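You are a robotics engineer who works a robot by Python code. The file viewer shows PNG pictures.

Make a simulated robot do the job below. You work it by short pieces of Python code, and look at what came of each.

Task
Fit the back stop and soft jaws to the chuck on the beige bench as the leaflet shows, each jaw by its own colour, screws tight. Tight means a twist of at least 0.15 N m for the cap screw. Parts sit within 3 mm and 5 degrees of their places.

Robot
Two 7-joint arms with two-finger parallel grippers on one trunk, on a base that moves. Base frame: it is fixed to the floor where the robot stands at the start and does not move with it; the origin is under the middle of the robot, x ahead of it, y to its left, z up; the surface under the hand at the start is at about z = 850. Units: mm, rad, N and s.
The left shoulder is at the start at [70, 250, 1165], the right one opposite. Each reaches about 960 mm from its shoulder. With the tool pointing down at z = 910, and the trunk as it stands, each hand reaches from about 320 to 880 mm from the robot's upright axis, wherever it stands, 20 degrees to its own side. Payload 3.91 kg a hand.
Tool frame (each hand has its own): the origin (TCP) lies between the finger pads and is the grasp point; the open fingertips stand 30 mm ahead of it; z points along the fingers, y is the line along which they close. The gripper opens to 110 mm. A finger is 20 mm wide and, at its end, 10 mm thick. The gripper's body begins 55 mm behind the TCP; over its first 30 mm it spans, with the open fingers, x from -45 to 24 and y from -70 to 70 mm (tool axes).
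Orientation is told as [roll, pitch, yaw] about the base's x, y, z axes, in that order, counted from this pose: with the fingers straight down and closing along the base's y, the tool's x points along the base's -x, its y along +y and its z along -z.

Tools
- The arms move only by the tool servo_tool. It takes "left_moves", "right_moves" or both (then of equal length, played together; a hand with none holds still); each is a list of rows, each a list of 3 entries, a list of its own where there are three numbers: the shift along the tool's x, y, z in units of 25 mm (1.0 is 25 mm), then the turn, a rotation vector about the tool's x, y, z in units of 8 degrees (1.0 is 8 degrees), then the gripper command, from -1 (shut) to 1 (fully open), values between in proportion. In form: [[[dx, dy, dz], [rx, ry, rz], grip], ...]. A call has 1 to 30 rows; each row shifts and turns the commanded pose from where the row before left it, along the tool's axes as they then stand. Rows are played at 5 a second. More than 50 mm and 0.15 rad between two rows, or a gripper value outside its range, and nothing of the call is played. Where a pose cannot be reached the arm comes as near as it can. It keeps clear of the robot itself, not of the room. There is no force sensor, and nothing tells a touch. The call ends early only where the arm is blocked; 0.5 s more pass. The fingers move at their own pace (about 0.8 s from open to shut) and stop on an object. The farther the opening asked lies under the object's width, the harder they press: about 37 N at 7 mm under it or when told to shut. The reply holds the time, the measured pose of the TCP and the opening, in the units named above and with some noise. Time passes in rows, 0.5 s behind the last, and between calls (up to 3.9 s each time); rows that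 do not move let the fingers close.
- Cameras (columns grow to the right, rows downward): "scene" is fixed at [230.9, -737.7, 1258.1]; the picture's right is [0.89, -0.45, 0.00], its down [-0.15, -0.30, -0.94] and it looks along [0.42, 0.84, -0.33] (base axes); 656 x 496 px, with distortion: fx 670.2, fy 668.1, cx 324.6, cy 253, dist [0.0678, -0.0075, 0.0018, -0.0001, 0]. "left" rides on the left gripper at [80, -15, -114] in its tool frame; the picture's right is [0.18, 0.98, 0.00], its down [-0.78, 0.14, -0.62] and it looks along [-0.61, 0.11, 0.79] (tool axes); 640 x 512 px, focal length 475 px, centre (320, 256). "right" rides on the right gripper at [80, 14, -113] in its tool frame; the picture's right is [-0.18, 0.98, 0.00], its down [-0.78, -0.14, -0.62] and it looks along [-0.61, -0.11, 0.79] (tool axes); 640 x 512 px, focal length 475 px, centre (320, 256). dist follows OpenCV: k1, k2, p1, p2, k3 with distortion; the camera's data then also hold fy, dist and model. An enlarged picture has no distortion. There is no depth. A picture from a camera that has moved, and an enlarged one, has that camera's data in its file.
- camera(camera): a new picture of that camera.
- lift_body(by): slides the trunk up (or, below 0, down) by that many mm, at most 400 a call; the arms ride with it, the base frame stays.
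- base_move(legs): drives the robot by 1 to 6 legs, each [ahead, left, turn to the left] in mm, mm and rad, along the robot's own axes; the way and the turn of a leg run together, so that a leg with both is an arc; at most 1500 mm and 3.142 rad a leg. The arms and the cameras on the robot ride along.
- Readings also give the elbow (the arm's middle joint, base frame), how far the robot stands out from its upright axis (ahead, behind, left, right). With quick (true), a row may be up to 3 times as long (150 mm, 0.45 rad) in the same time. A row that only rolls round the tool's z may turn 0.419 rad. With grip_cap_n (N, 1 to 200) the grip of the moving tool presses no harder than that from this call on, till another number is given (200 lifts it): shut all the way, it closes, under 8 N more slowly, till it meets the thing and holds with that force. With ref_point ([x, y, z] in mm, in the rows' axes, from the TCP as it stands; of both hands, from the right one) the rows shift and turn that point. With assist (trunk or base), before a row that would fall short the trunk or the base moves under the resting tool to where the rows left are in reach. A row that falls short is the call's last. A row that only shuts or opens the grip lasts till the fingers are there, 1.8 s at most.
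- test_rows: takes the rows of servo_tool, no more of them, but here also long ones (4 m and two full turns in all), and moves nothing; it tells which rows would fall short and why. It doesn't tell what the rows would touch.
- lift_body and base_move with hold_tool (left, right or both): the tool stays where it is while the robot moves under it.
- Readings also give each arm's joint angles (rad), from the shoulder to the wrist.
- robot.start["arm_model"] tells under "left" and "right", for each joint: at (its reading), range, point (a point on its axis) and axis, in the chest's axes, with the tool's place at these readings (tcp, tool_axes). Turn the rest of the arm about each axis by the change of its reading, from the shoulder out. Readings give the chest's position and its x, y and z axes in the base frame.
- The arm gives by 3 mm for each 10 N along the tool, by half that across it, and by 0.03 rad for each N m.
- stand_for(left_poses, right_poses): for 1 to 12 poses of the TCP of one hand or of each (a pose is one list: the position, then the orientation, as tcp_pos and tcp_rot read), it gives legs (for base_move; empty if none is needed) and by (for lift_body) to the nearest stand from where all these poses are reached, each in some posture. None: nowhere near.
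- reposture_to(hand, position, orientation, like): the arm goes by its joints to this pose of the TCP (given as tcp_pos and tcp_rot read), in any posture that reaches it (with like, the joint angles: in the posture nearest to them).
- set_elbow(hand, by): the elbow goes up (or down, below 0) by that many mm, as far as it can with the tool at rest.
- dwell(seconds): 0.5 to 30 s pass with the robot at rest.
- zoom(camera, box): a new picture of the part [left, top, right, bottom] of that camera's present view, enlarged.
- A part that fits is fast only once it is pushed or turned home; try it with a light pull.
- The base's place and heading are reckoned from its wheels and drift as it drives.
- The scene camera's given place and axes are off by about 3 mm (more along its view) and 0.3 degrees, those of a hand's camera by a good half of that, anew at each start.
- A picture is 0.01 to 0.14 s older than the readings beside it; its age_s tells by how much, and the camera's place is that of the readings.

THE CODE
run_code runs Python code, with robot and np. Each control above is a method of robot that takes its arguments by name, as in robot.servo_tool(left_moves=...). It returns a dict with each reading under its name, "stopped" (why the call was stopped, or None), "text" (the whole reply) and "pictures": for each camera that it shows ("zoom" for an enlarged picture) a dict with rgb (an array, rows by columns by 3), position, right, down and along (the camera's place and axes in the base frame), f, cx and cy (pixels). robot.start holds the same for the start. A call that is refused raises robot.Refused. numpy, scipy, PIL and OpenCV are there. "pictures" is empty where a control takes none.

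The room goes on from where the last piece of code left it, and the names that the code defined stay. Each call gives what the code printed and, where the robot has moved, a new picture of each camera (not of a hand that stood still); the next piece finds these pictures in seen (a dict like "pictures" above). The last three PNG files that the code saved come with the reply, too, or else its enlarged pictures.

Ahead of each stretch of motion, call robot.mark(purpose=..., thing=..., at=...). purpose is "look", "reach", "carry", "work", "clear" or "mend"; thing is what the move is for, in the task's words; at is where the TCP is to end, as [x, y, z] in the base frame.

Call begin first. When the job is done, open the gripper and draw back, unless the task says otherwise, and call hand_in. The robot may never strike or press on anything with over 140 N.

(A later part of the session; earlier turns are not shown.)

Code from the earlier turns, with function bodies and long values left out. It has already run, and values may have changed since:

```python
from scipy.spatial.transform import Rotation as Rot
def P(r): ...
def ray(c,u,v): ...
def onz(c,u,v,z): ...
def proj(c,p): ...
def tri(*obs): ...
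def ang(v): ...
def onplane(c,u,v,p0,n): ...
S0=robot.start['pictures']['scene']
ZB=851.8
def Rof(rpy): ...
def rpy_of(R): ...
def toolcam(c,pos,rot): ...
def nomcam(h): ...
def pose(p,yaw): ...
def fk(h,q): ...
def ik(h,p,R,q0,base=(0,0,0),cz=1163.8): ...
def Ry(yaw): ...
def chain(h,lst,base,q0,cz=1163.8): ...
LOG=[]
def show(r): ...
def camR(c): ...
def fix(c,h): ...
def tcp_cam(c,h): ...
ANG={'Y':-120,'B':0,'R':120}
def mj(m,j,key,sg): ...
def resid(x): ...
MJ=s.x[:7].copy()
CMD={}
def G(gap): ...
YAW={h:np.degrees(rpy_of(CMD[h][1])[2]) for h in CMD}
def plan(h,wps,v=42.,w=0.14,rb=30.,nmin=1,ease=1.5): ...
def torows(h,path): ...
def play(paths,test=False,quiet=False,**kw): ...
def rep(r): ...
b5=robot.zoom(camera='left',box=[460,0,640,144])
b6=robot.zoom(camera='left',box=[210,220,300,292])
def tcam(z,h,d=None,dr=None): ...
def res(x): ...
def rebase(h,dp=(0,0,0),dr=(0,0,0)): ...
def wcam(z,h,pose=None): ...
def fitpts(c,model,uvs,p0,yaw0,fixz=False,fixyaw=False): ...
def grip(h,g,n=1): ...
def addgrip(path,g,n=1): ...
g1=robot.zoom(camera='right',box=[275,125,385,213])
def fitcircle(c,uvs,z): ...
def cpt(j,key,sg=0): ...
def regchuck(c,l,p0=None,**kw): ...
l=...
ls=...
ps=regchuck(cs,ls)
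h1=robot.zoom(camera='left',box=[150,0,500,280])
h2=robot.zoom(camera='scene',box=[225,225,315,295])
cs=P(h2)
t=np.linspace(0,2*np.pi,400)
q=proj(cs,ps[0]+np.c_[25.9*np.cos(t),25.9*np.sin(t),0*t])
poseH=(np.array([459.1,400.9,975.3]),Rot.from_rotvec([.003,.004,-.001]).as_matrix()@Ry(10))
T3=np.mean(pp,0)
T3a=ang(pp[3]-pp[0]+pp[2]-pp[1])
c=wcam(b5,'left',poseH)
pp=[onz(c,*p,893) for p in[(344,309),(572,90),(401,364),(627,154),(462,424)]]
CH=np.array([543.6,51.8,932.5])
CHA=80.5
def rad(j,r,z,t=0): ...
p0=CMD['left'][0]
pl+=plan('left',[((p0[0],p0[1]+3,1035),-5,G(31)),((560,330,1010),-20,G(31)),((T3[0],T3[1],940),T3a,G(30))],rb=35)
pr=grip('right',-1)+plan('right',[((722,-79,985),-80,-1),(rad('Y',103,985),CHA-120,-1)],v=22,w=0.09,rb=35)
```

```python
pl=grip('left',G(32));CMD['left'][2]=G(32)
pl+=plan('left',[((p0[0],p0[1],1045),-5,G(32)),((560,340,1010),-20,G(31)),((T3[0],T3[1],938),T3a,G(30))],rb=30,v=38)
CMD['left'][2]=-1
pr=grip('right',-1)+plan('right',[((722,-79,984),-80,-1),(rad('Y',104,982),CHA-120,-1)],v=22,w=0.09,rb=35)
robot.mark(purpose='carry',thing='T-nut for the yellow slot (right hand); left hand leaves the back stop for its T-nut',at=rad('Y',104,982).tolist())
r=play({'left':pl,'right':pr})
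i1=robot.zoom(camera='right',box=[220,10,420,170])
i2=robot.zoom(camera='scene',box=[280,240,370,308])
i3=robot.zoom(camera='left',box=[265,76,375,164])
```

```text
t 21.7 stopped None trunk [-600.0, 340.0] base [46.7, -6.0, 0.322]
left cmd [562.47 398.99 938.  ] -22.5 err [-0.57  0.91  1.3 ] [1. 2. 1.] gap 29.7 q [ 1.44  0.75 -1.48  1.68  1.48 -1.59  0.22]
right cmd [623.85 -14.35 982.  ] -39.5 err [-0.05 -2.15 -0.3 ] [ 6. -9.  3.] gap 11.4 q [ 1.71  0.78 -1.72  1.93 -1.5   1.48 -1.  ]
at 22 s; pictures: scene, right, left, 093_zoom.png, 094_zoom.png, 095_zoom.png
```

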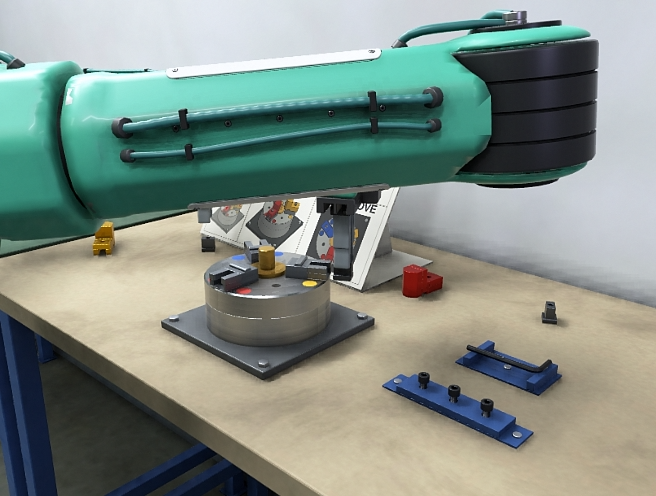

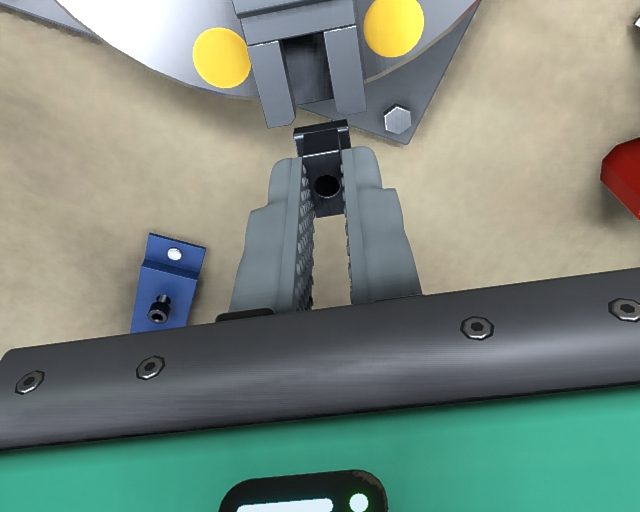

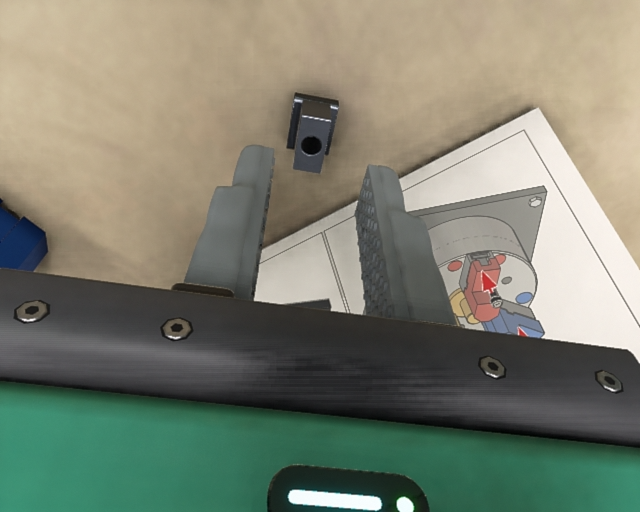

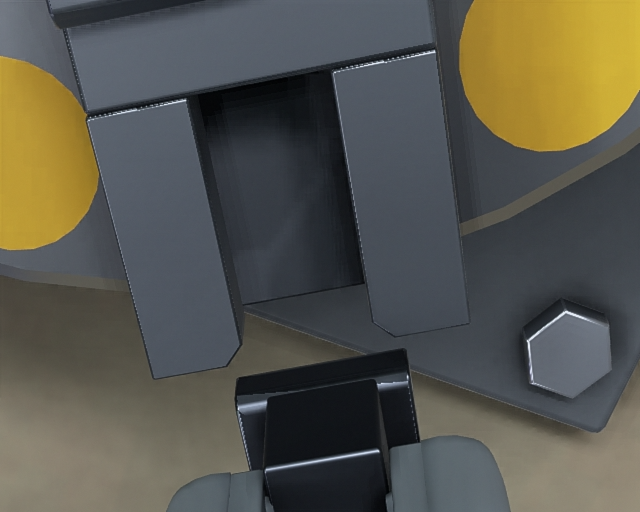

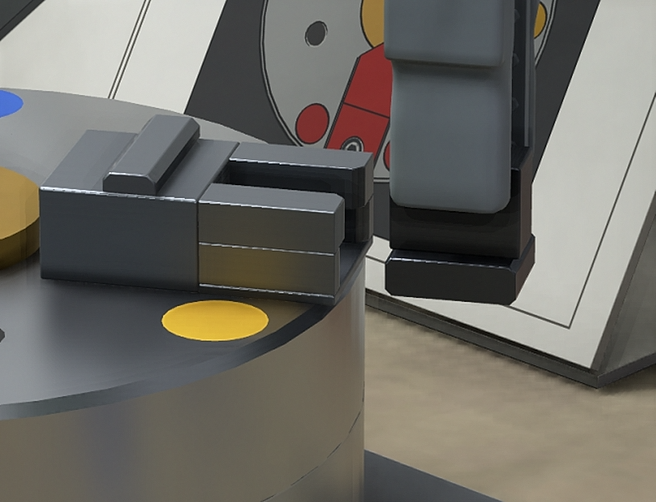

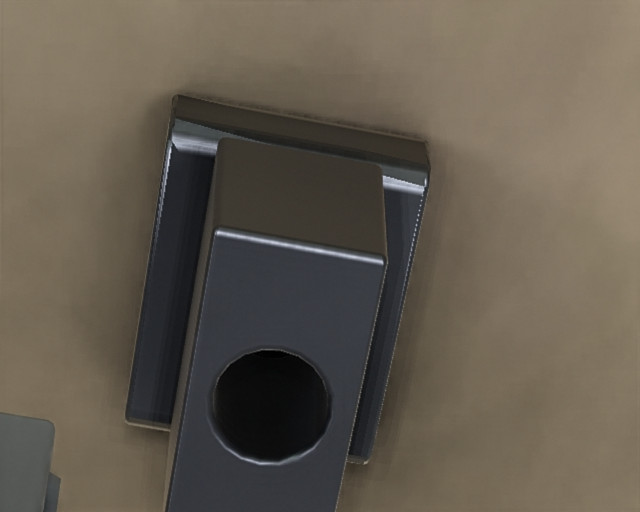

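```python
def meas(h,z=None):
    Rs=[Rof(LOG[-1][h+'_tcp_rot'])]
    if z is not None: Rs.append(tcp_cam(z,h)[1])
    return CMD[h][0].copy(),Rot.from_matrix(np.array(Rs)).mean().as_matrix()
def tilt(h,z): return np.round(1000*Rot.from_matrix(meas(h,z)[1]@CMD[h][1].T).as_rotvec(),1)
def local(j,p,ch,cha):
    a=np.radians(cha+ANG[j]);d=np.array(p)-ch
    return np.array([d[0]*np.cos(a)+d[1]*np.sin(a),-d[0]*np.sin(a)+d[1]*np.cos(a),d[2]])
print(tilt('right',i1),tilt('left',i3))
i4=robot.zoom(camera='right',box=[275,112,385,222])
po=meas('right',i1);c=wcam(i1,'right',po)
l=[('Y','mid',-1,87,119),('Y','mid',1,436,50),('Y','out',-1,153,379),('Y','out',1,469,324),('Y','slot',-1,187,100),('Y','slot',1,333,71),('Y','so',-1,238,345),('Y','so',1,372,321)]
ch,cha,e=regchuck(c,l);print(ch,cha,e)
c1=tcam(g1,'right');zt=np.array([0,0,23.5]);nz=np.array([0,0,1.])
a,b,hc=[onplane(c1,*p,zt,nz) for p in[(160,187),(374,148),(303,355)]];print('nut in tool',a,b,hc,np.degrees(np.arctan2(a[0]-b[0],b[1]-a[1])))
print('nut centre rel slot',local('Y',po[0]+po[1]@hc,ch,cha),'tool yaw - slot',np.degrees(rpy_of(po[1])[2])-(cha-120))
for nm,uv,z in[('headL',(237,379),47.0),('headR',(406,349),47.0),('topL',(265,471),23.5),('topR',(380,451),23.5)]:
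    p=onplane(tcam(i1,'right'),*uv,np.array([0,0,z]),nz);print(nm,p,local('Y',po[0]+po[1]@p,ch,cha))
cs=P(i2);ls=[('Y','tin',-1,40,187),('Y','bin',-1,41,279),('Y','mid',-1,198,200),('Y','out',-1,335,211),('Y','out',1,374,152),('Y','slot',-1,213,183),('Y','slot',1,229,158),('Y','dot',-1,215,320)]
chs,chas,e=regchuck(cs,ls,p0=ps[0],fixz=True);print(chs,chas,e)
def sidept(cs,uv,j,t,ch,cha):
    a=np.radians(cha+ANG[j]);n=np.array([-np.sin(a),np.cos(a),0]);return local(j,onplane(cs,*uv,ch+n*t,n),ch,cha)
for nm,uv,t in[('floor top',(333,296),-15.6),('lip bottom',(335,252),-15.6),('head bot front',(387,295),-9.4),('head bot rear',(512,305),-9.4),('head top front',(389,259),-9.4),('head top rear',(513,267),-9.4),('neck top rear',(520,171),-5.8),('tip',(450,210),-15.7)]:
    print(nm,sidept(cs,uv,'Y',t,chs,chas))
```

```text
[ 5.2 -6.6  0.8] [0.8 1.8 2. ]
[543.35  52.86 932.78] 80.30000056722068 1.12
nut in tool [12.61 -5.8  23.5 ] [12.79  5.87 23.5 ] [ 1.09  0.03 23.5 ] -0.8968800550059184
nut centre rel slot [103.83  -0.08  25.71] tool yaw - slot 0.24424198364874172
headL [12.67 -9.46 47.  ] [92.32 -9.42  2.12]
headR [12.73  9.34 47.  ] [92.18  9.39  2.27]
topL [12.57 -5.71 23.5 ] [92.36 -5.86 25.65]
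topR [12.65  5.68 23.5 ] [92.24  5.53 25.74]
[540.21  48.58 933.55] 80.26459089081614 0.6
floor top [ 84.03 -15.6    1.28]
lip bottom [ 84.38 -15.6    9.7 ]
head bot front [92.5  -9.4  -0.18]
head bot rear [115.23  -9.4   -0.04]
head top front [92.83 -9.4   6.75]
head top rear [115.31  -9.4    7.22]
neck top rear [115.65  -5.8   24.08]
tip [105.11 -15.7   19.47]
at 22 s; pictures: 097_zoom.png
```

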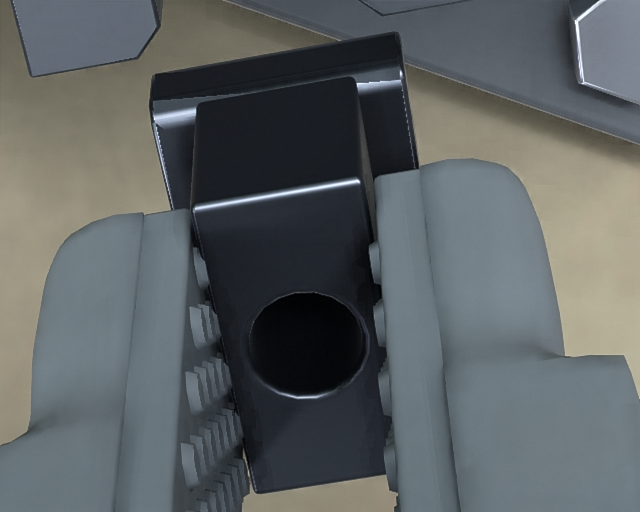

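```python
i3=robot.zoom(camera='left',box=[255,84,375,180])
po_l=meas('left',i3);c=wcam(i3,'left',po_l)
# same picture as before, other box: convert the picks
def conv(uv,b0,b1,W=640):
    s0=(b0[2]-b0[0])/W;s1=(b1[2]-b1[0])/W
    return ((b0[0]+uv[0]*s0-b1[0])/s1,(b0[1]+uv[1]*s0-b1[1])/s1)
a,b,hc=[onz(c,*conv(p,[265,76,375,164],[255,84,375,180]),875.8) for p in[(215,228),(387,257),(271,406)]]
print(a,b,hc,ang(b-a)-90,np.linalg.norm(b-a),np.linalg.norm((a+b)/2-hc))
T3=hc;T3y=(ang(b-a)-90+T3a)/2
d=np.array([np.cos(np.radians(-39.7)),np.sin(np.radians(-39.7)),0]);p0=CMD['right'][0].copy()
pr=plan('right',[(p0-d*3+[0,0,1.9],-39.5,-1),(p0-d*31.1+[0,0,1.9],-39.5,-1)],v=4.5,rb=1)
pl=plan('left',[((T3[0],T3[1],899.3),T3y,G(22))],v=12,nmin=len(pr)-2)
pl=addgrip(addgrip(pl,G(12)),-1)
print(len(pr),len(pl))
robot.mark(purpose='work',thing='T-nut into the yellow slot (right hand); left hand grips the next T-nut',at=pr[-1][0].tolist())
r=play({'left':pl,'right':pr})
j1=robot.zoom(camera='right',box=[220,70,420,230])
j2=robot.zoom(camera='scene',box=[270,235,360,303])
j3=robot.zoom(camera='left',box=[255,115,375,225])
```

```text
[550.38 395.7  875.8 ] [554.66 406.37 875.8 ] [563.37 396.57 875.8 ] -21.871666951319966 11.48921260702333 11.735753061009367
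9 9
t 24.1 stopped None trunk [-600.0, 340.0] base [46.7, -6.0, 0.322]
left cmd [563.37 396.57 899.3 ] -22.2 err [-0.87 -0.07  0.3 ] [-1.  3. -5.] gap 11.5 q [ 1.38  0.73 -1.49  1.67  1.43 -1.53  0.22]
right cmd [599.92   5.51 983.9 ] -39.5 err [-0.72 -1.31 -0.5 ] [ 6. -9.  3.] gap 11.4 q [ 1.71  0.74 -1.71  1.97 -1.5   1.48 -0.92]
at 24 s; pictures: scene, right, left, 100_zoom.png, 101_zoom.png, 102_zoom.png
```

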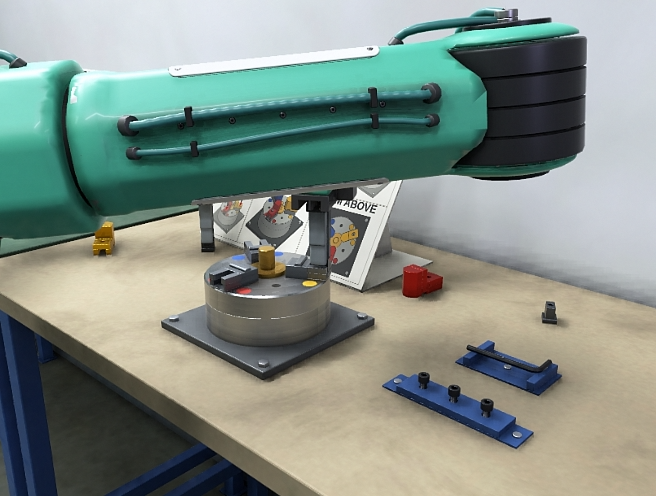

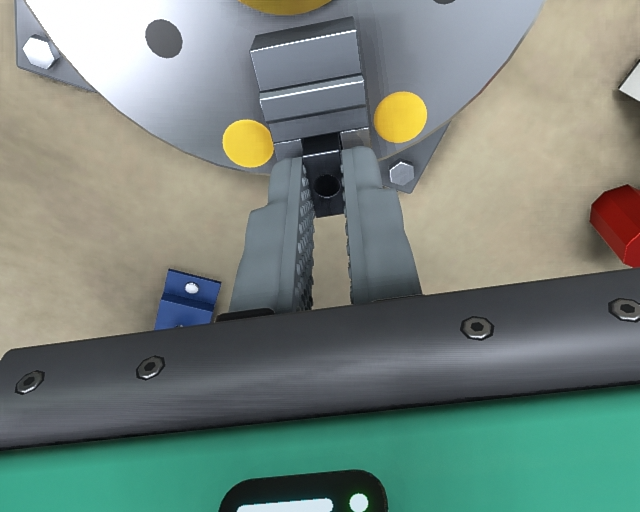

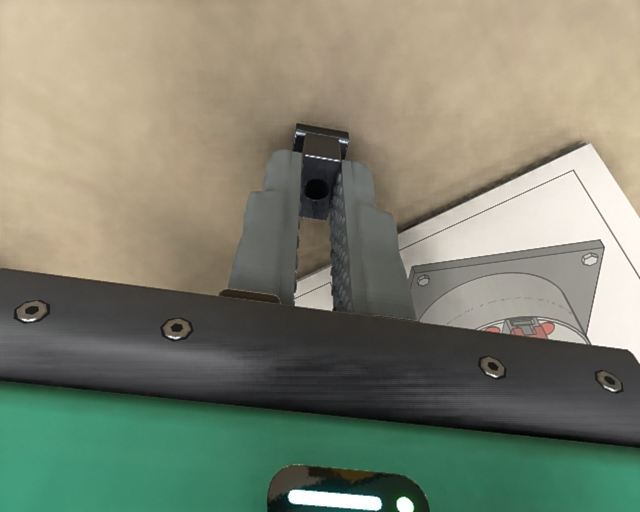

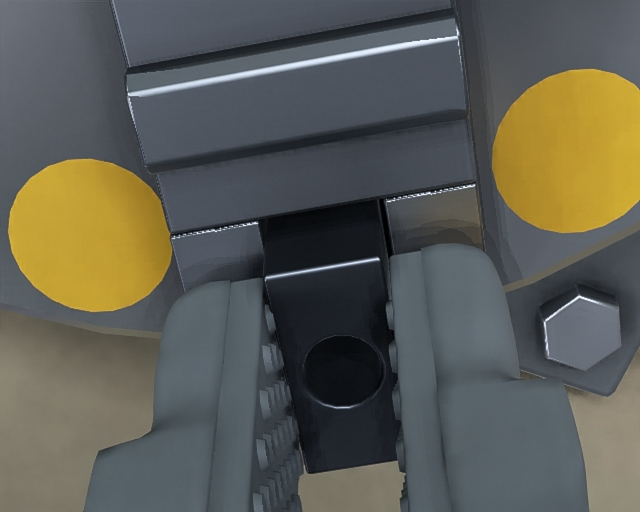

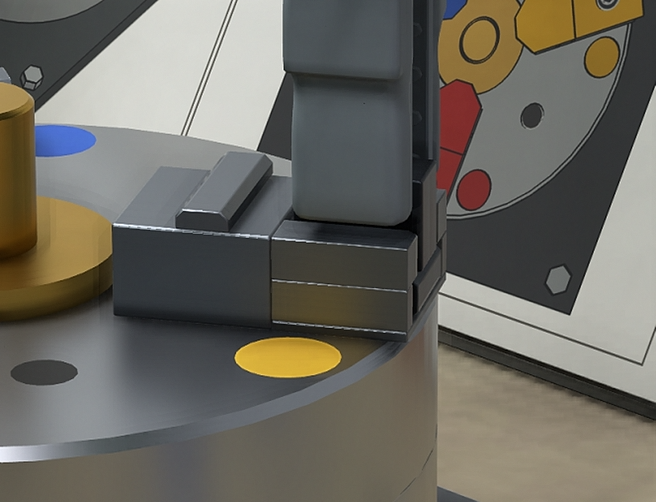

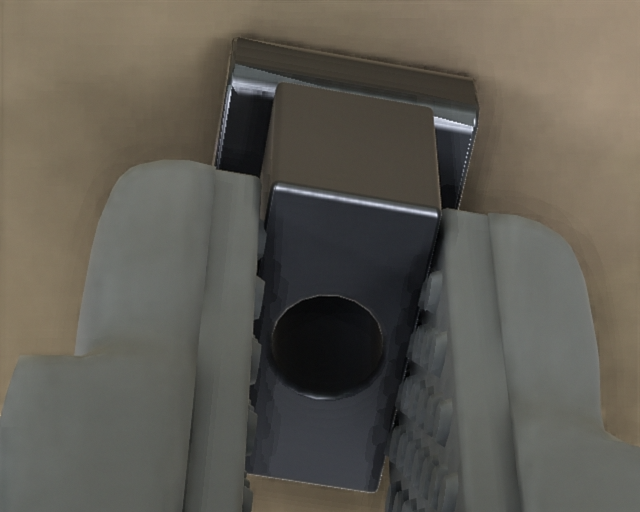

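```python
j4=robot.zoom(camera='scene',box=[295,252,345,290])
cs=P(j2);ls=[('Y','tin',-1,113,224),('Y','bin',-1,114,316),('Y','mid',-1,271,237),('Y','out',-1,408,249),('Y','dot',-1,288,357),('R','dark',1,44,372)]
chs,chas,e=regchuck(cs,ls,p0=ps[0],fixz=True);print(chs,chas,e)
for nm,uv,t in[('neck top rear',(424,163),-5.8),('head top rear',(419,287),-9.4)]: print(nm,sidept(cs,uv,'Y',t,chs,chas))
po=meas('right',j1);c=wcam(j1,'right',po)
l=[('Y','mid',-1,171,235),('Y','mid',1,476,183),('Y','slot',-1,259,221),('Y','slot',1,385,199),('Y','dot',-1,91,235)]
ch,cha,e=regchuck(c,l);print(ch,cha,e)
print('nut centre rel slot',local('Y',po[0]+po[1]@np.array([1.0,0,23.5]),ch,cha))
c1=tcam(j3,'left');a,b,hc,d1=[onplane(c1,*p,np.array([0,0,23.5]),nz) for p in[(274,183),(442,211),(328,346),(378,492)]];print('left nut in tool',a,b,hc,d1,np.linalg.norm(a-b),np.linalg.norm(b-d1))
```

```text
[540.24  48.58 933.55] 80.12662927283971 0.51
neck top rear [85.07 -5.8  30.07]
head top rear [85.02 -9.4   7.82]
[543.55  52.83 932.44] 80.3930995884551 0.87
nut centre rel slot [72.65 -0.32 27.96]
left nut in tool [12.67 -5.95 23.5 ] [12.69  5.64 23.5 ] [ 0.95 -0.14 23.5 ] [-10.61   5.71  23.5 ] 11.589468242970476 23.296767924057885
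at 24 s; pictures: 104_zoom.png
```

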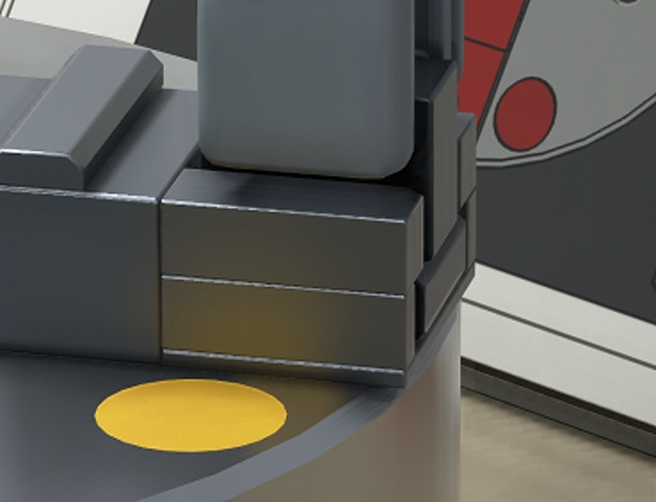

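```python
print(onz(S0,655,309,ZB),onz(S0,440,255,ZB))
j5=robot.zoom(camera='scene',box=[185,220,235,258])
cs=P(j4)
for nm,uv,t in[('neck top rear',(432,99),-5.9),('neck bot',(431,262),-5.9),('out',(407,218),-15.7),('tip',(300,172),-15.7),('head',(424,290),-9.5)]: print(nm,sidept(cs,uv,'Y',t,chs,chas))
```

```text
[1065.77 -144.88  851.8 ] [927.16 185.   851.8 ]
neck top rear [84.78 -5.9  26.64]
neck bot [84.71 -5.9   9.37]
out [ 84.52 -15.7   17.66]
tip [ 73.72 -15.7   21.56]
head [84.82 -9.5   7.76]
at 24 s; pictures: 105_zoom.png
```

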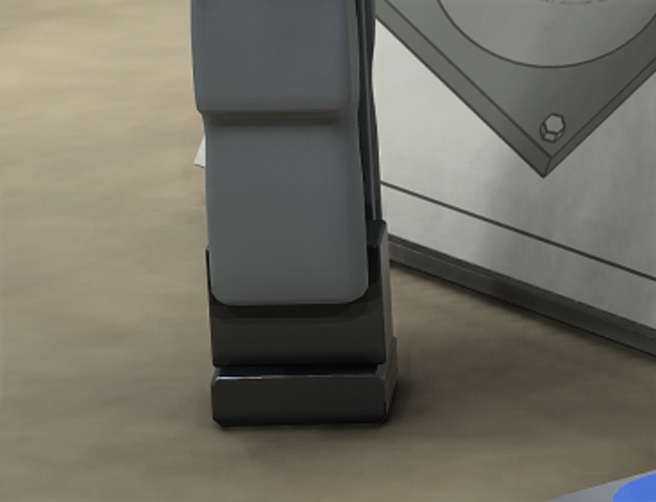

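```python
CH=np.array([543.5,52.3,932.5]);CHA=80.3
def seq(h,*parts):
    """parts: callables giving path pieces, chained from each other's end"""
    sv=([CMD[h][0].copy(),CMD[h][1].copy(),CMD[h][2]],YAW[h]);out=[]
    for f in parts:
        out+=f();e=out[-1];CMD[h]=[e[0].copy(),e[1].copy(),e[2]];YAW[h]=e[3]
    CMD[h],YAW[h]=sv
    return out
p1=CMD['right'][0]-d*1.2
pr=seq('right',lambda:plan('right',[(p1,-39.5,-1)],nmin=2),lambda:grip('right',-1),lambda:grip('right',G(24),2),
   lambda:plan('right',[(p1+[0,0,40],-39.5,G(24)),((850,-90,985),-118,G(30)),((903,-105,938),-131,G(30))],rb=25))
pl=seq('left',lambda:plan('left',[((T3[0]-3,T3[1]-15,990),-15,-1),(rad('B',104,983.7),CHA,-1)],rb=40,w=0.12))
print(len(pr),len(pl),play({'left':pl,'right':pr},test=True))
for a,b in zip(pl,pr): print(a[0],round(a[3]),b[0],round(b[3]))
```

```text
19 18 every row is in reach
[562.94 394.43 912.26] -21 [599.46   5.9  983.9 ] -40
[561.66 387.97 951.12] -18 [599.     6.28 983.9 ] -40
[560.77 374.63 978.54] -12 [599.     6.28 983.9 ] -40
[560.52 359.48 986.84] -6 [599.     6.28 983.9 ] -40
[560.48 344.18 988.84] 1 [599.     6.28 983.9 ] -40
[560.52 328.83 988.53] 7 [599.     6.28 997.3 ] -40
[560.57 313.47 988.11] 14 [ 615.18    0.07 1020.83] -45
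[560.61 298.12 987.68] 20 [ 639.73   -9.34 1017.59] -52
[560.65 282.76 987.25] 27 [ 664.27  -18.76 1013.78] -60
[560.7  267.41 986.83] 33 [ 688.82  -28.17 1009.98] -68
[560.74 252.06 986.4 ] 39 [ 713.37  -37.59 1006.18] -75
[560.79 236.7  985.98] 46 [ 737.91  -47.01 1002.37] -83
[560.83 221.35 985.55] 52 [762.46 -56.42 998.57] -91
[560.88 205.99 985.12] 59 [787.01 -65.84 994.76] -98
[560.92 190.64 984.7 ] 65 [811.56 -75.25 990.96] -106
[560.96 175.29 984.27] 72 [836.28 -84.65 986.53] -114
[561.01 159.93 983.84] 78 [863.69 -93.83 972.57] -121
[561.02 154.81 983.7 ] 80 [ 893.19 -102.22  946.7 ] -129
at 24 s; pictures: scene
```

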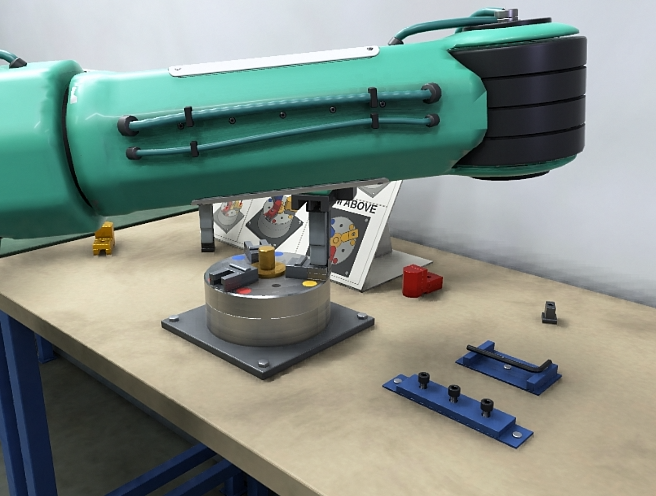

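```python
robot.mark(purpose='carry',thing='T-nut for the blue slot (left hand); right hand seats its T-nut and reaches for the third',at=pl[-1][0].tolist())
r=play({'left':pl,'right':pr})
k1=robot.zoom(camera='left',box=[220,10,420,170])
k2=robot.zoom(camera='scene',box=[225,212,305,272])
k3=robot.zoom(camera='right',box=[265,70,395,174])
```

```text
t 29.2 stopped None trunk [-600.0, 340.0] base [46.7, -6.0, 0.322]
left cmd [561.02 154.81 983.7 ] 80.3 err [-0.92  1.19  0.6 ] [ 2. -0. -4.] gap 11.5 q [ 1.48  0.3  -1.44  1.73  1.5  -1.69  2.49]
right cmd [ 903. -105.  938.] -131.0 err [1.2 0.1 0.6] [ 4. -3.  5.] gap 29.3 q [ 1.59  0.57 -1.74  0.86 -1.46  1.45 -0.25]
at 29 s; pictures: scene, right, left, 109_zoom.png, 110_zoom.png, 111_zoom.png
```

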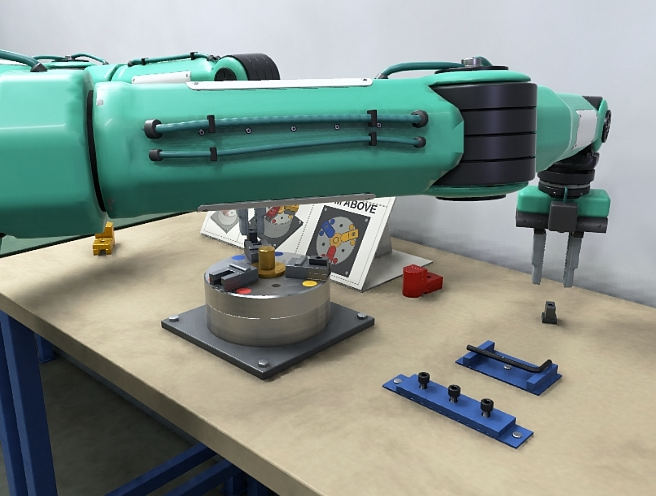

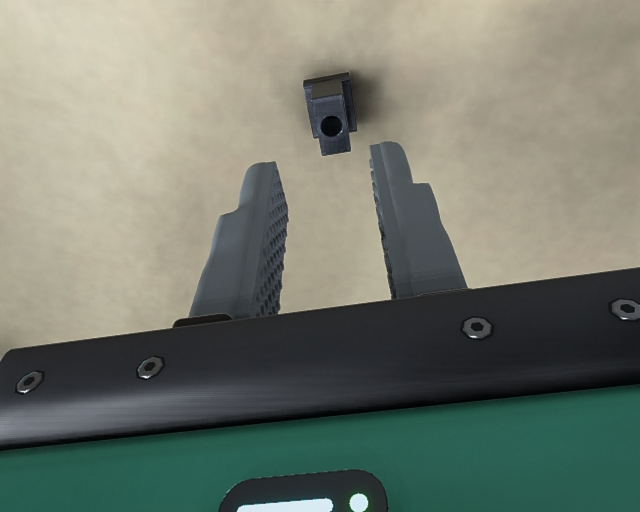

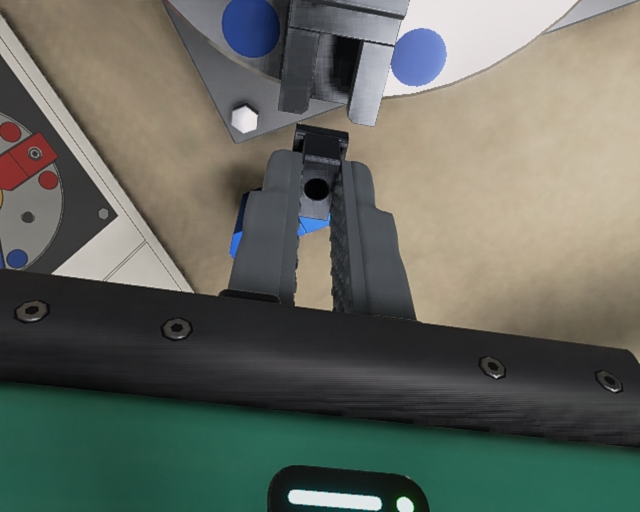

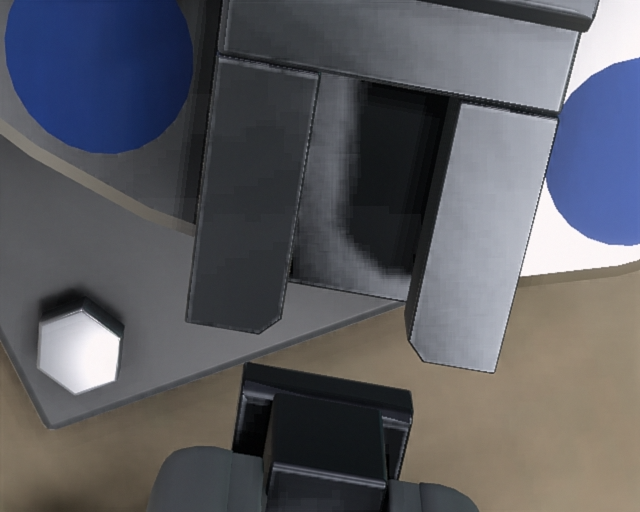

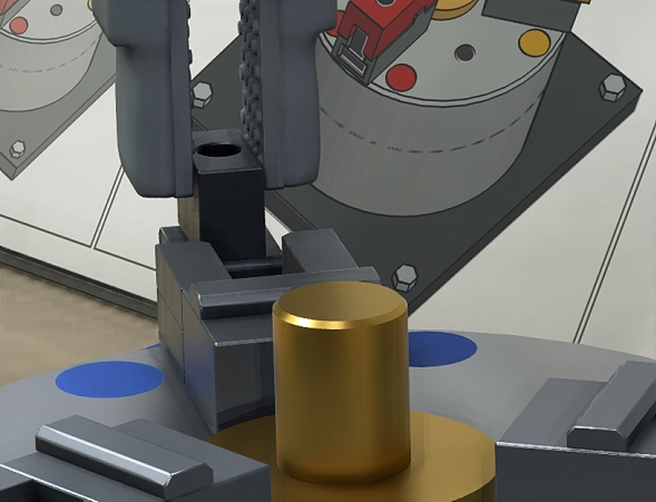

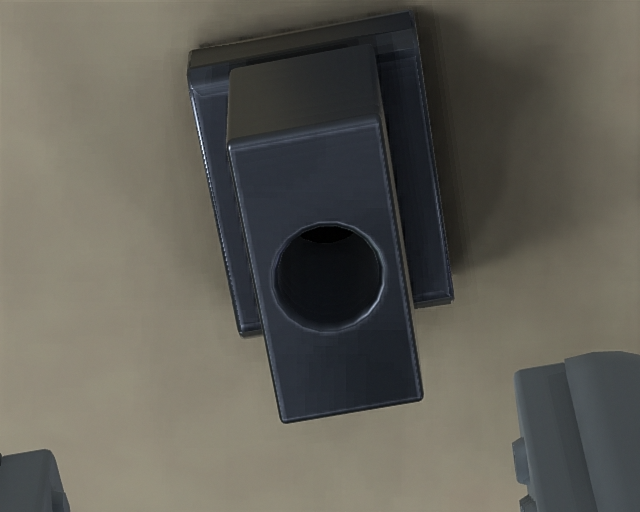

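```python
po=meas('left',k1);c=wcam(k1,'left',po);print(tilt('left',k1),tilt('right',k3))
l=[('B','mid',-1,218,55),('B','mid',1,558,118),('B','out',-1,186,321),('B','out',1,496,373),('B','slot',-1,319,73),('B','slot',1,460,102),('B','so',-1,281,317),('B','so',1,409,340),('B','dot',-1,99,58)]
ch,cha,e=regchuck(c,l);print(ch,cha,e,np.degrees(rpy_of(po[1])[2]))
c1=tcam(j3,'left');a,b,hc,d1=[onplane(c1,*p,np.array([0,0,25.8]),nz) for p in[(274,183),(442,211),(328,346),(378,492)]];print(a,b,hc,d1)
print('nut centre',local('B',po[0]+po[1]@hc,ch,cha))
for nm,uv,z in[('headL',(245,363),49.3),('headR',(411,392),49.3),('topL',(272,464),25.8),('topR',(386,483),25.8)]:
    p=onplane(tcam(k1,'left'),*uv,np.array([0,0,z]),nz);print(nm,p,local('B',po[0]+po[1]@p,ch,cha))
cs=P(k2);ls=[('B','tin',1,214,347),('B','bin',1,217,432),('B','out',1,156,245),('B','out',-1,331,229),('B','dot',1,109,379),('Y','tin',-1,496,443),('R','tin',1,269,465)]
chs,chas,e=regchuck(cs,ls,p0=ps[0],fixz=True);print(chs,chas,e)
def frontpt(cs,uv,j,r,ch,cha):
    a=np.radians(cha+ANG[j]);n=np.array([np.cos(a),np.sin(a),0]);return local(j,onplane(cs,*uv,ch+n*r,n),ch,cha)
rf=local('B',po[0]+po[1]@((a+b)/2),ch,cha)[0];print(rf)
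for nm,uv in[('topL',(199,171)),('topR',(263,166))]: print(nm,frontpt(cs,uv,'B',rf,chs,chas))
print('hole',frontpt(cs,(219,150),'B',rf+11.9,chs,chas),'outL',frontpt(cs,(156,245),'B',84.54,chs,chas),'outR',frontpt(cs,(331,229),'B',84.54,chs,chas))
por=meas('right',k3);c=wcam(k3,'right',por)
for z in(873,874,875):
    pp=[onz(c,*p,z) for p in[(227,143),(381,117),(425,401),(281,423)]];print(z,np.mean(pp,0),[round(np.linalg.norm(pp[i]-pp[i-1]),2) for i in range(4)],ang(pp[3]-pp[0]+pp[2]-pp[1]))
```

```text
[ 2.5 -0.1 -5.2] [ 5.6 -3.   4.6]
[544.24  50.74 931.51] 80.76191309190173 1.4 80.00000895278806
[11.57 -5.82 25.8 ] [11.58  5.96 25.8 ] [-0.35  0.08 25.8 ] [-12.11   6.03  25.8 ]
nut centre [105.84   0.22  26.4 ]
headL [11.53 -9.49 49.3 ] [93.88 -9.18  2.86]
headR [11.54  9.51 49.3 ] [94.13  9.82  2.87]
topL [11.32 -5.82 25.8 ] [94.08 -5.52 26.36]
topR [11.34  5.82 25.8 ] [94.22  6.12 26.37]
[540.74  49.65 933.55] 80.02193412657942 2.69
93.90949480675138
topL [93.91  5.95 27.14]
topR [93.91 -5.57 27.02]
hole [105.81   0.08  26.92] outL [84.54 15.75 17.24] outR [ 84.54 -15.62  17.22]
873 [ 907.74 -103.85  873.  ] [np.float64(23.71), np.float64(11.91), np.float64(23.76), np.float64(12.0)] -130.6874378266265
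874 [ 908.05 -103.57  874.  ] [np.float64(23.58), np.float64(11.85), np.float64(23.62), np.float64(11.93)] -130.6874378266266
875 [ 908.35 -103.29  875.  ] [np.float64(23.45), np.float64(11.78), np.float64(23.49), np.float64(11.86)] -130.6874378266265
at 29 s; pictures: none, as the robot has not moved
```

```python
def dirv(a): return np.array([np.cos(np.radians(a)),np.sin(np.radians(a)),0])
d=dirv(80.5);t=dirv(170.5);p0=CMD['left'][0].copy()
o=-0.2*t+[0,0,-0.5]
pl=plan('left',[(p0-d*3+o,80.8,-1),(p0-d*34.0+o,80.8,-1)],v=4.5,rb=1)
pr=plan('right',[((907.9,-103.6,898.4),-130.9,G(22))],v=12,nmin=len(pl)-2)
pr=addgrip(addgrip(pr,G(12)),-1)
robot.mark(purpose='work',thing='T-nut into the blue slot (left hand); right hand grips the third T-nut',at=pl[-1][0].tolist())
r=play({'left':pl,'right':pr})
m1=robot.zoom(camera='left',box=[220,50,420,230])
m2=robot.zoom(camera='scene',box=[225,212,305,272])
m3=robot.zoom(camera='right',box=[265,112,385,222])
```

```text
t 31.5 stopped None trunk [-600.0, 340.0] base [46.7, -6.0, 0.322]
left cmd [555.61 121.25 983.2 ] 80.8 err [1.29 0.75 0.3 ] [ 3.  2. -4.] gap 11.5 q [ 1.48  0.24 -1.44  1.72  1.49 -1.7   2.56]
right cmd [ 907.9 -103.6  898.4] -130.9 err [0.1 1.2 1.5] [ 4. -3.  4.] gap 11.3 q [ 1.53  0.54 -1.74  0.81 -1.47  1.4  -0.28]
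at 32 s; pictures: scene, right, left, 114_zoom.png, 115_zoom.png, 116_zoom.png
```

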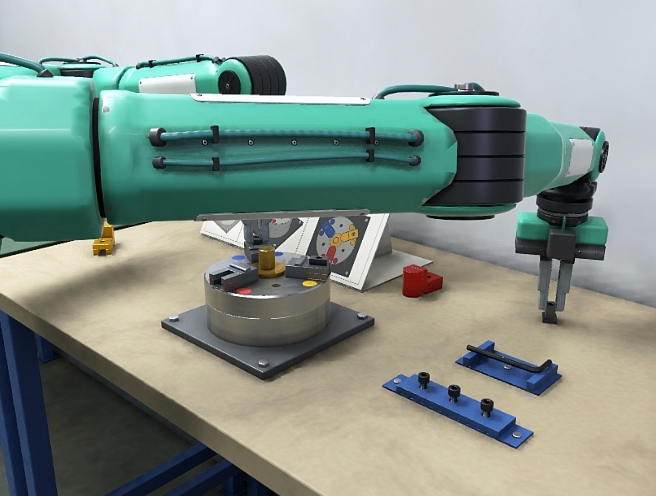

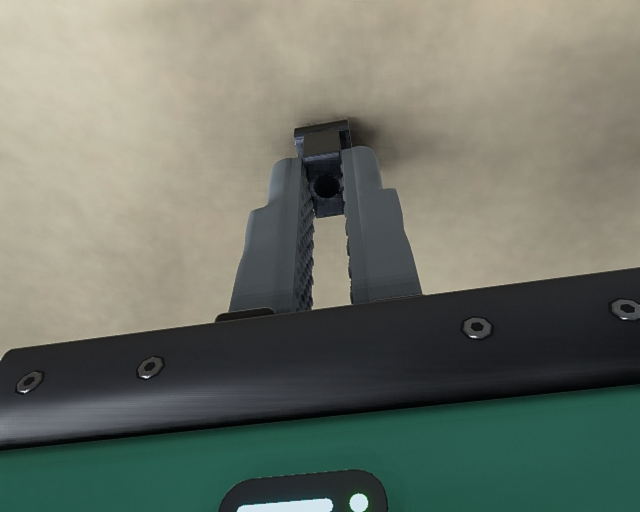

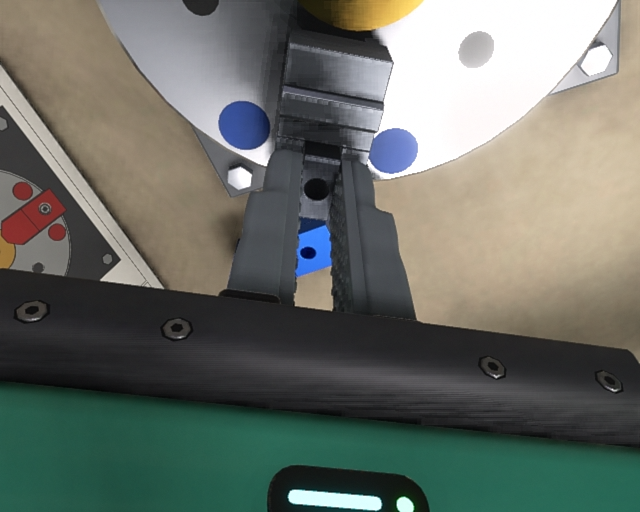

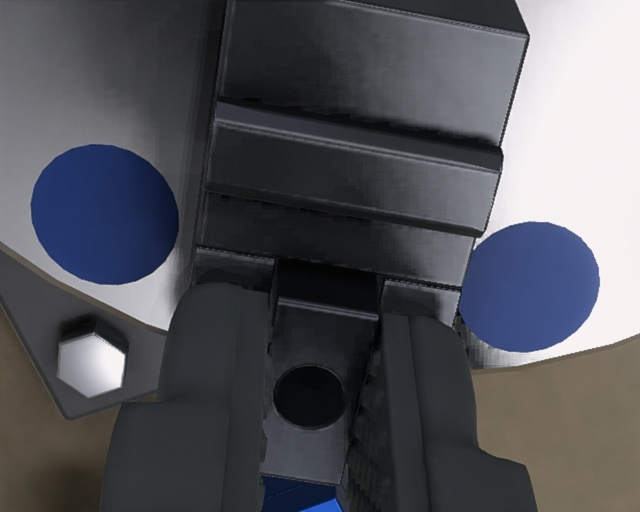

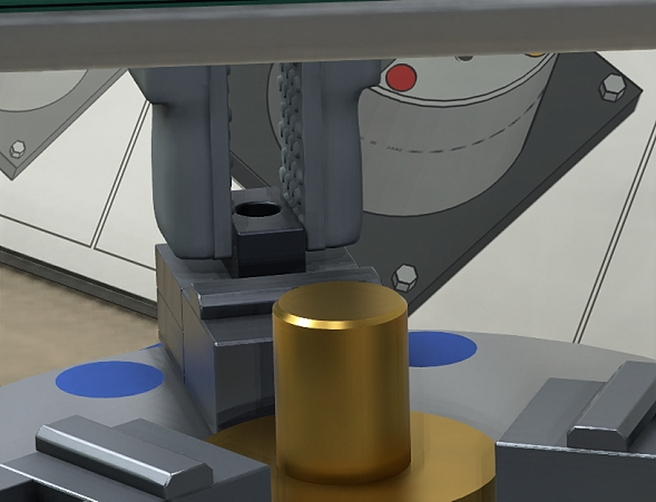

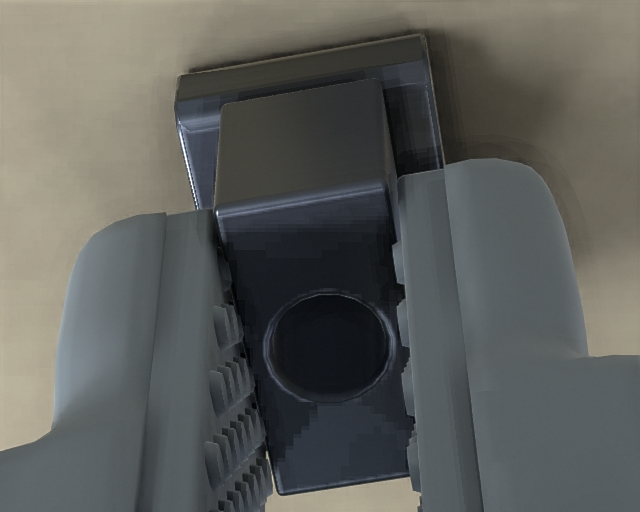

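```python
po=meas('left',m1);c=wcam(m1,'left',po)
l=[('B','mid',-1,195,248),('B','mid',1,462,290),('B','slot',-1,274,260),('B','slot',1,383,278),('B','dot',-1,105,214),('B','tin',1,529,37),('B','dot',1,529,287)]
ch,cha,e=regchuck(c,l);print(ch,cha,e)
print('nut centre',local('B',po[0]+po[1]@hc,ch,cha))
for uv in[(278,297),(378,314),(310,397)]: print(local('B',onz(c,*uv,ch[2]+25.9),ch,cha))
print('scene',frontpt(P(m2),(258,209),'B',72,chs,chas))
c1=tcam(m3,'right')
for z in(24.5,25.3,26):
    a,b,h2_,d1=[onplane(c1,*p,np.array([0,0,z]),nz) for p in[(215,210),(387,181),(330,347),(277,496)]];print(a,b,h2_,np.linalg.norm(a-b),np.linalg.norm(a-d1))
m4=robot.zoom(camera='scene',box=[520,285,580,330])
```

```text
[543.77  50.24 932.17] 80.61660541857385 1.37
nut centre [72.41  0.02 25.23]
[60.16 -5.86 25.9 ]
[60.21  5.57 25.9 ]
[72.12 -0.1  25.9 ]
scene [72.   -0.29 26.33]
[12.14 -5.94 24.5 ] [12.16  5.84 24.5 ] [ 0.32 -0.07 24.5 ] 11.78033388080445 23.530519693722855
[11.76 -6.04 25.3 ] [11.77  5.81 25.3 ] [-0.13 -0.13 25.3 ] 11.849109833638577 23.667895588921816
[11.42 -6.13 26.  ] [11.44  5.78 26.  ] [-0.53 -0.19 26.  ] 11.909288792368434 23.788099497220895
at 32 s; pictures: 118_zoom.png
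```

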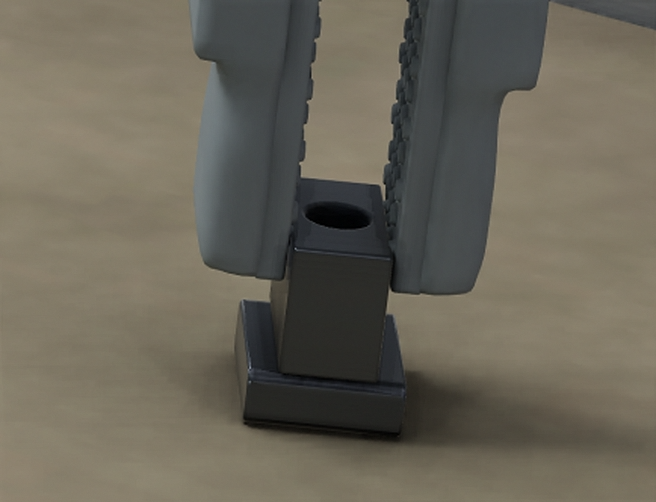

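```python
CH=np.array([543.6,51.8,932.5]);CHA=80.4
p0=CMD['left'][0].copy();q0=CMD['right'][0].copy()
pl=seq('left',lambda:grip('left',G(24),2),lambda:plan('left',[(p0+[0,0,28],80.8,G(26)),((582,212,1000),34,G(46)),((587.3,229.3,945),24.3,G(48))],rb=22,w=0.11))
pr=plan('right',[(q0+[-15,3,100],-133,-1),((600,-70,1020),-150,-1),((440,-18,1008),-158,-1),(rad('R',104,983.8),-159.6,-1)],rb=45,v=38)
print(len(pl),len(pr),play({'left':pl,'right':pr},test=True))
robot.mark(purpose='carry',thing='T-nut for the red slot (right hand); left hand reaches for the blue jaw',at=pr[-1][0].tolist())
r=play({'left':pl,'right':pr})
n1=robot.zoom(camera='right',box=[220,10,420,170])
n2=robot.zoom(camera='scene',box=[170,240,260,308])
n3=robot.zoom(camera='left',box=[205,0,445,192])
```

```text
13 17 every row is in reach
t 36.1 stopped None trunk [-600.0, 340.0] base [46.7, -6.0, 0.322]
left cmd [587.3 229.3 945. ] 24.3 err [-1.1  0.5 -0.1] [ 3.  1. -6.] gap 47.7 q [ 1.45  0.42 -1.48  1.66  1.46 -1.62  1.33]
right cmd [446.12  15.55 983.8 ] -159.6 err [ 0.28 -2.35 -2.1 ] [ 7. -6. 10.] gap 11.3 q [ 1.78  0.64 -1.77  2.33 -1.5   1.4   1.62]
at 36 s; pictures: scene, right, left, 121_zoom.png, 122_zoom.png, 123_zoom.png
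```

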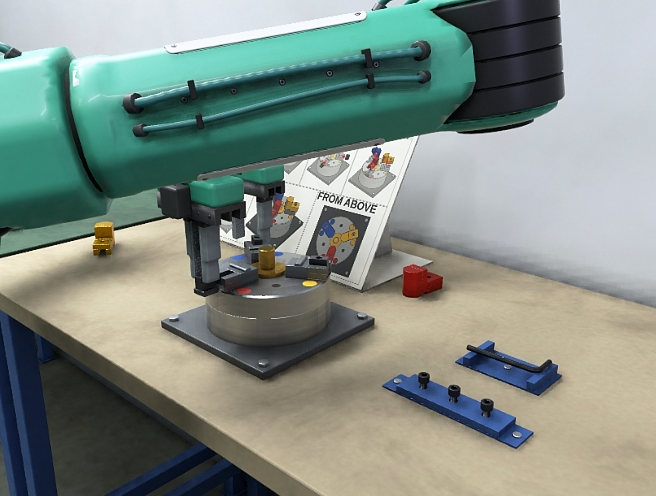

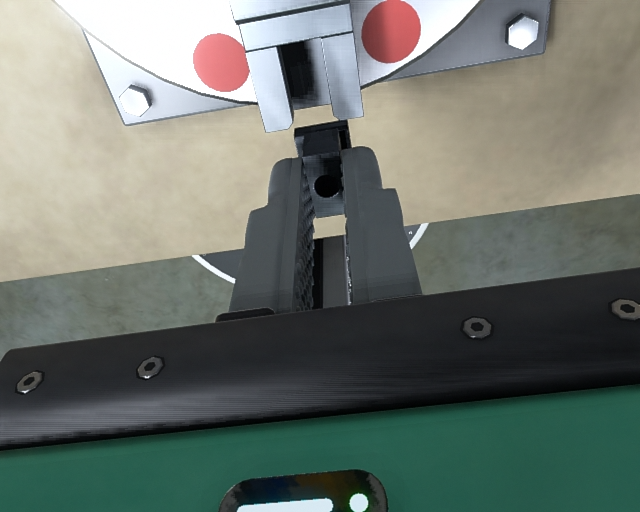

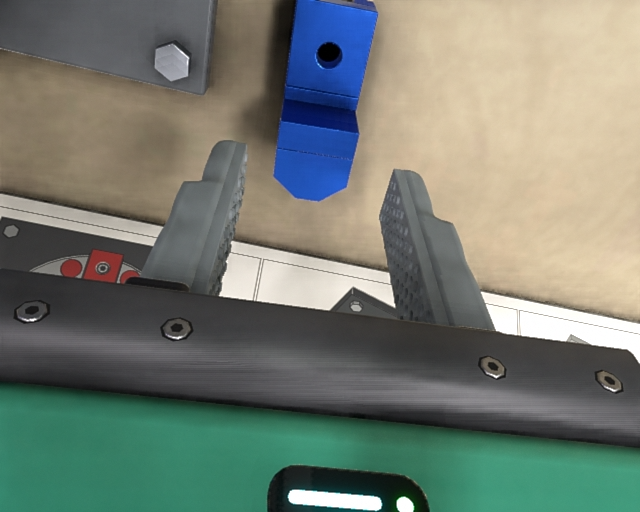

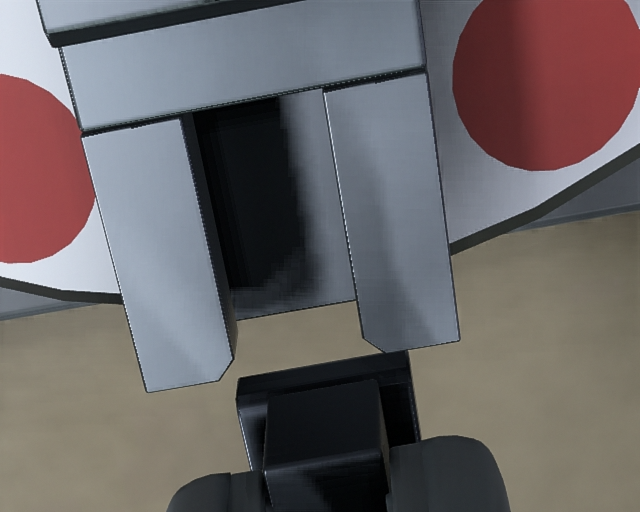

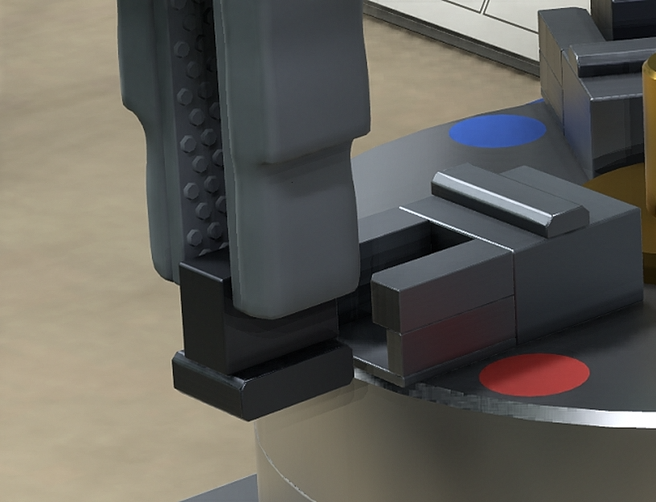

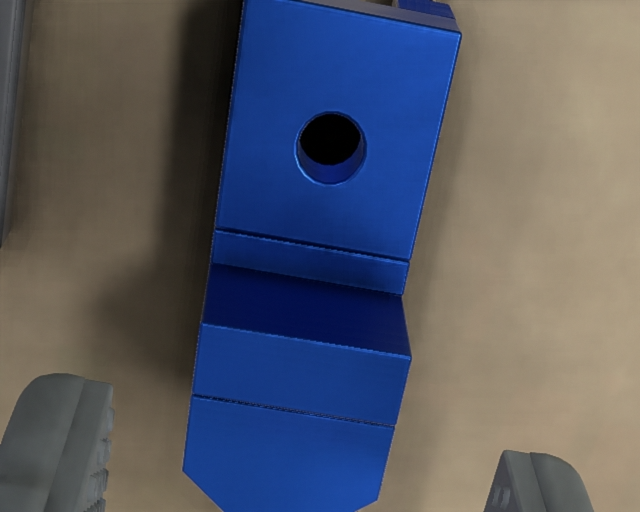

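```python
po=meas('right',n1);c=wcam(n1,'right',po);print(tilt('right',n1),tilt('left',n3))
l=[('R','mid',-1,81,134),('R','mid',1,427,70),('R','out',-1,146,393),('R','out',1,460,341),('R','slot',-1,181,117),('R','slot',1,323,89),('R','so',-1,233,359),('R','so',1,363,337)]
ch,cha,e=regchuck(c,l);print(ch,cha,e,np.degrees(rpy_of(po[1])[2])+240)
hc=np.array([-0.1,-0.1,25.3]);nut=local('R',po[0]+po[1]@hc,ch,cha);print('nut centre',nut)
for nm,uv,z in[('headL',(238,379),49.0),('headR',(408,350),49.0)]:
    p=onplane(tcam(n1,'right'),*uv,np.array([0,0,z]),nz);print(nm,p,local('R',po[0]+po[1]@p,ch,cha))
cs=P(n2);ls=[('R','tin',1,640,209),('R','bin',1,643,302),('R','mid',1,514,252),('R','mid',-1,399,208),('R','out',1,398,292),('R','slot',1,479,238),('R','slot',-1,431,220),('R','dot',1,535,375),('B','dot',1,497,131)]
chs,chas,e=regchuck(cs,ls,p0=ps[0],fixz=True);print(chs,chas,e)
for nm,uv,t in[('floor top',(403,377),15.7),('neck top rear',(222,280),5.9+nut[1]),('neck top rear far',(180,263),-5.9+nut[1]),('head bot rear',(248,422),9.4+nut[1]),('head bot rear far',(173,390),-9.4+nut[1])]:
    print(nm,sidept(cs,uv,'R',t,chs,chas))
for nm,uv in[('neck top rear',(222,280)),('far',(180,263))]: print(nm,frontpt(cs,uv,'R',nut[0]+11.9,chs,chas))
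# blue jaw
pol=meas('left',n3);c=wcam(n3,'left',pol)
for zb in(849,850,851):
    pp=[onz(c,*p,zb+19.3) for p in[(461,32),(216,229),(410,260),(211,263),(403,295),(330,148)]]+[onz(c,*p,zb+41.5) for p in[(201,323),(411,358),(193,394),(396,425),(183,470),(378,500)]]
    a_=ang(pp[2]-pp[1]+pp[7]-pp[6]+pp[9]-pp[8]+pp[11]-pp[10])-90;d=dirv(a_);n=dirv(a_+90)
    print(zb,pp[5],a_,ang(pp[11]-pp[0]),ang(pp[10]-pp[1]));print(np.array([[(p-pp[5])@d,(p-pp[5])@n] for p in pp]).T)
print(fitcircle(c,[(294,148),(367,148),(330,111),(330,185)],869.3))
```

```text
[ 7.4 -5.6  7.7] [ 2.1  1.4 -5.2]
[542.92  52.93 934.66] 80.42958286870403 0.93 80.83875852891907
nut centre [103.66   1.01  23.84]
headL [11.83 -9.61 49.  ] [91.61 -8.7   0.28]
headR [11.76  9.52 49.  ] [91.55 10.43  0.18]
[540.67  48.71 933.55] 80.05746856216976 1.09
floor top [84.56 15.7   1.81]
neck top rear [113.98   6.91  25.61]
neck top rear far [113.76  -4.89  25.38]
head bot rear [113.15  10.41   0.92]
head bot rear far [114.49  -8.39   1.66]
neck top rear [115.56   9.13  26.66]
far [115.56  -2.32  26.59]
849 [560.82 216.86 868.3 ] 24.7492354130371 24.659260109938437 24.413831821332934
[[-17.82  14.17  13.9   19.37  19.38   0.    19.83  20.    30.51  30.44  42.88  43.06]
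 [ 14.91 -14.7   14.84 -14.81  14.95   0.   -14.89  14.8  -14.78  14.89 -14.87  14.81]]
850 [560.61 216.69 869.3 ] 24.749326459100345 24.641287790075896 24.416366460217752
[[-17.72  14.1   13.83  19.27  19.28   0.    19.68  19.85  30.29  30.22  42.59  42.77]
 [ 14.83 -14.62  14.76 -14.74  14.87   0.   -14.81  14.7  -14.7   14.79 -14.79  14.72]]
851 [560.4  216.52 870.3 ] 24.74941856679456 24.623086217027712 24.418939567280542
[[-17.63  14.02  13.75  19.17  19.18   0.    19.53  19.7   30.08  30.01  42.31  42.48]
 [ 14.75 -14.55  14.68 -14.66  14.8    0.   -14.73  14.61 -14.62  14.69 -14.71  14.62]]
(array([560.63, 216.8 ,   5.13]), 0.09)
at 36 s; pictures: none, as the robot has not moved
```

```python
n4=robot.zoom(camera='scene',box=[188,262,244,304])
n5=robot.zoom(camera='right',box=[250,85,380,189])
print(tcp_cam(n1,'right')[0]-CMD['right'][0])
```

```text
[ 0.08 -2.35 -3.13]
at 36 s; pictures: 125_zoom.png, 126_zoom.png
```

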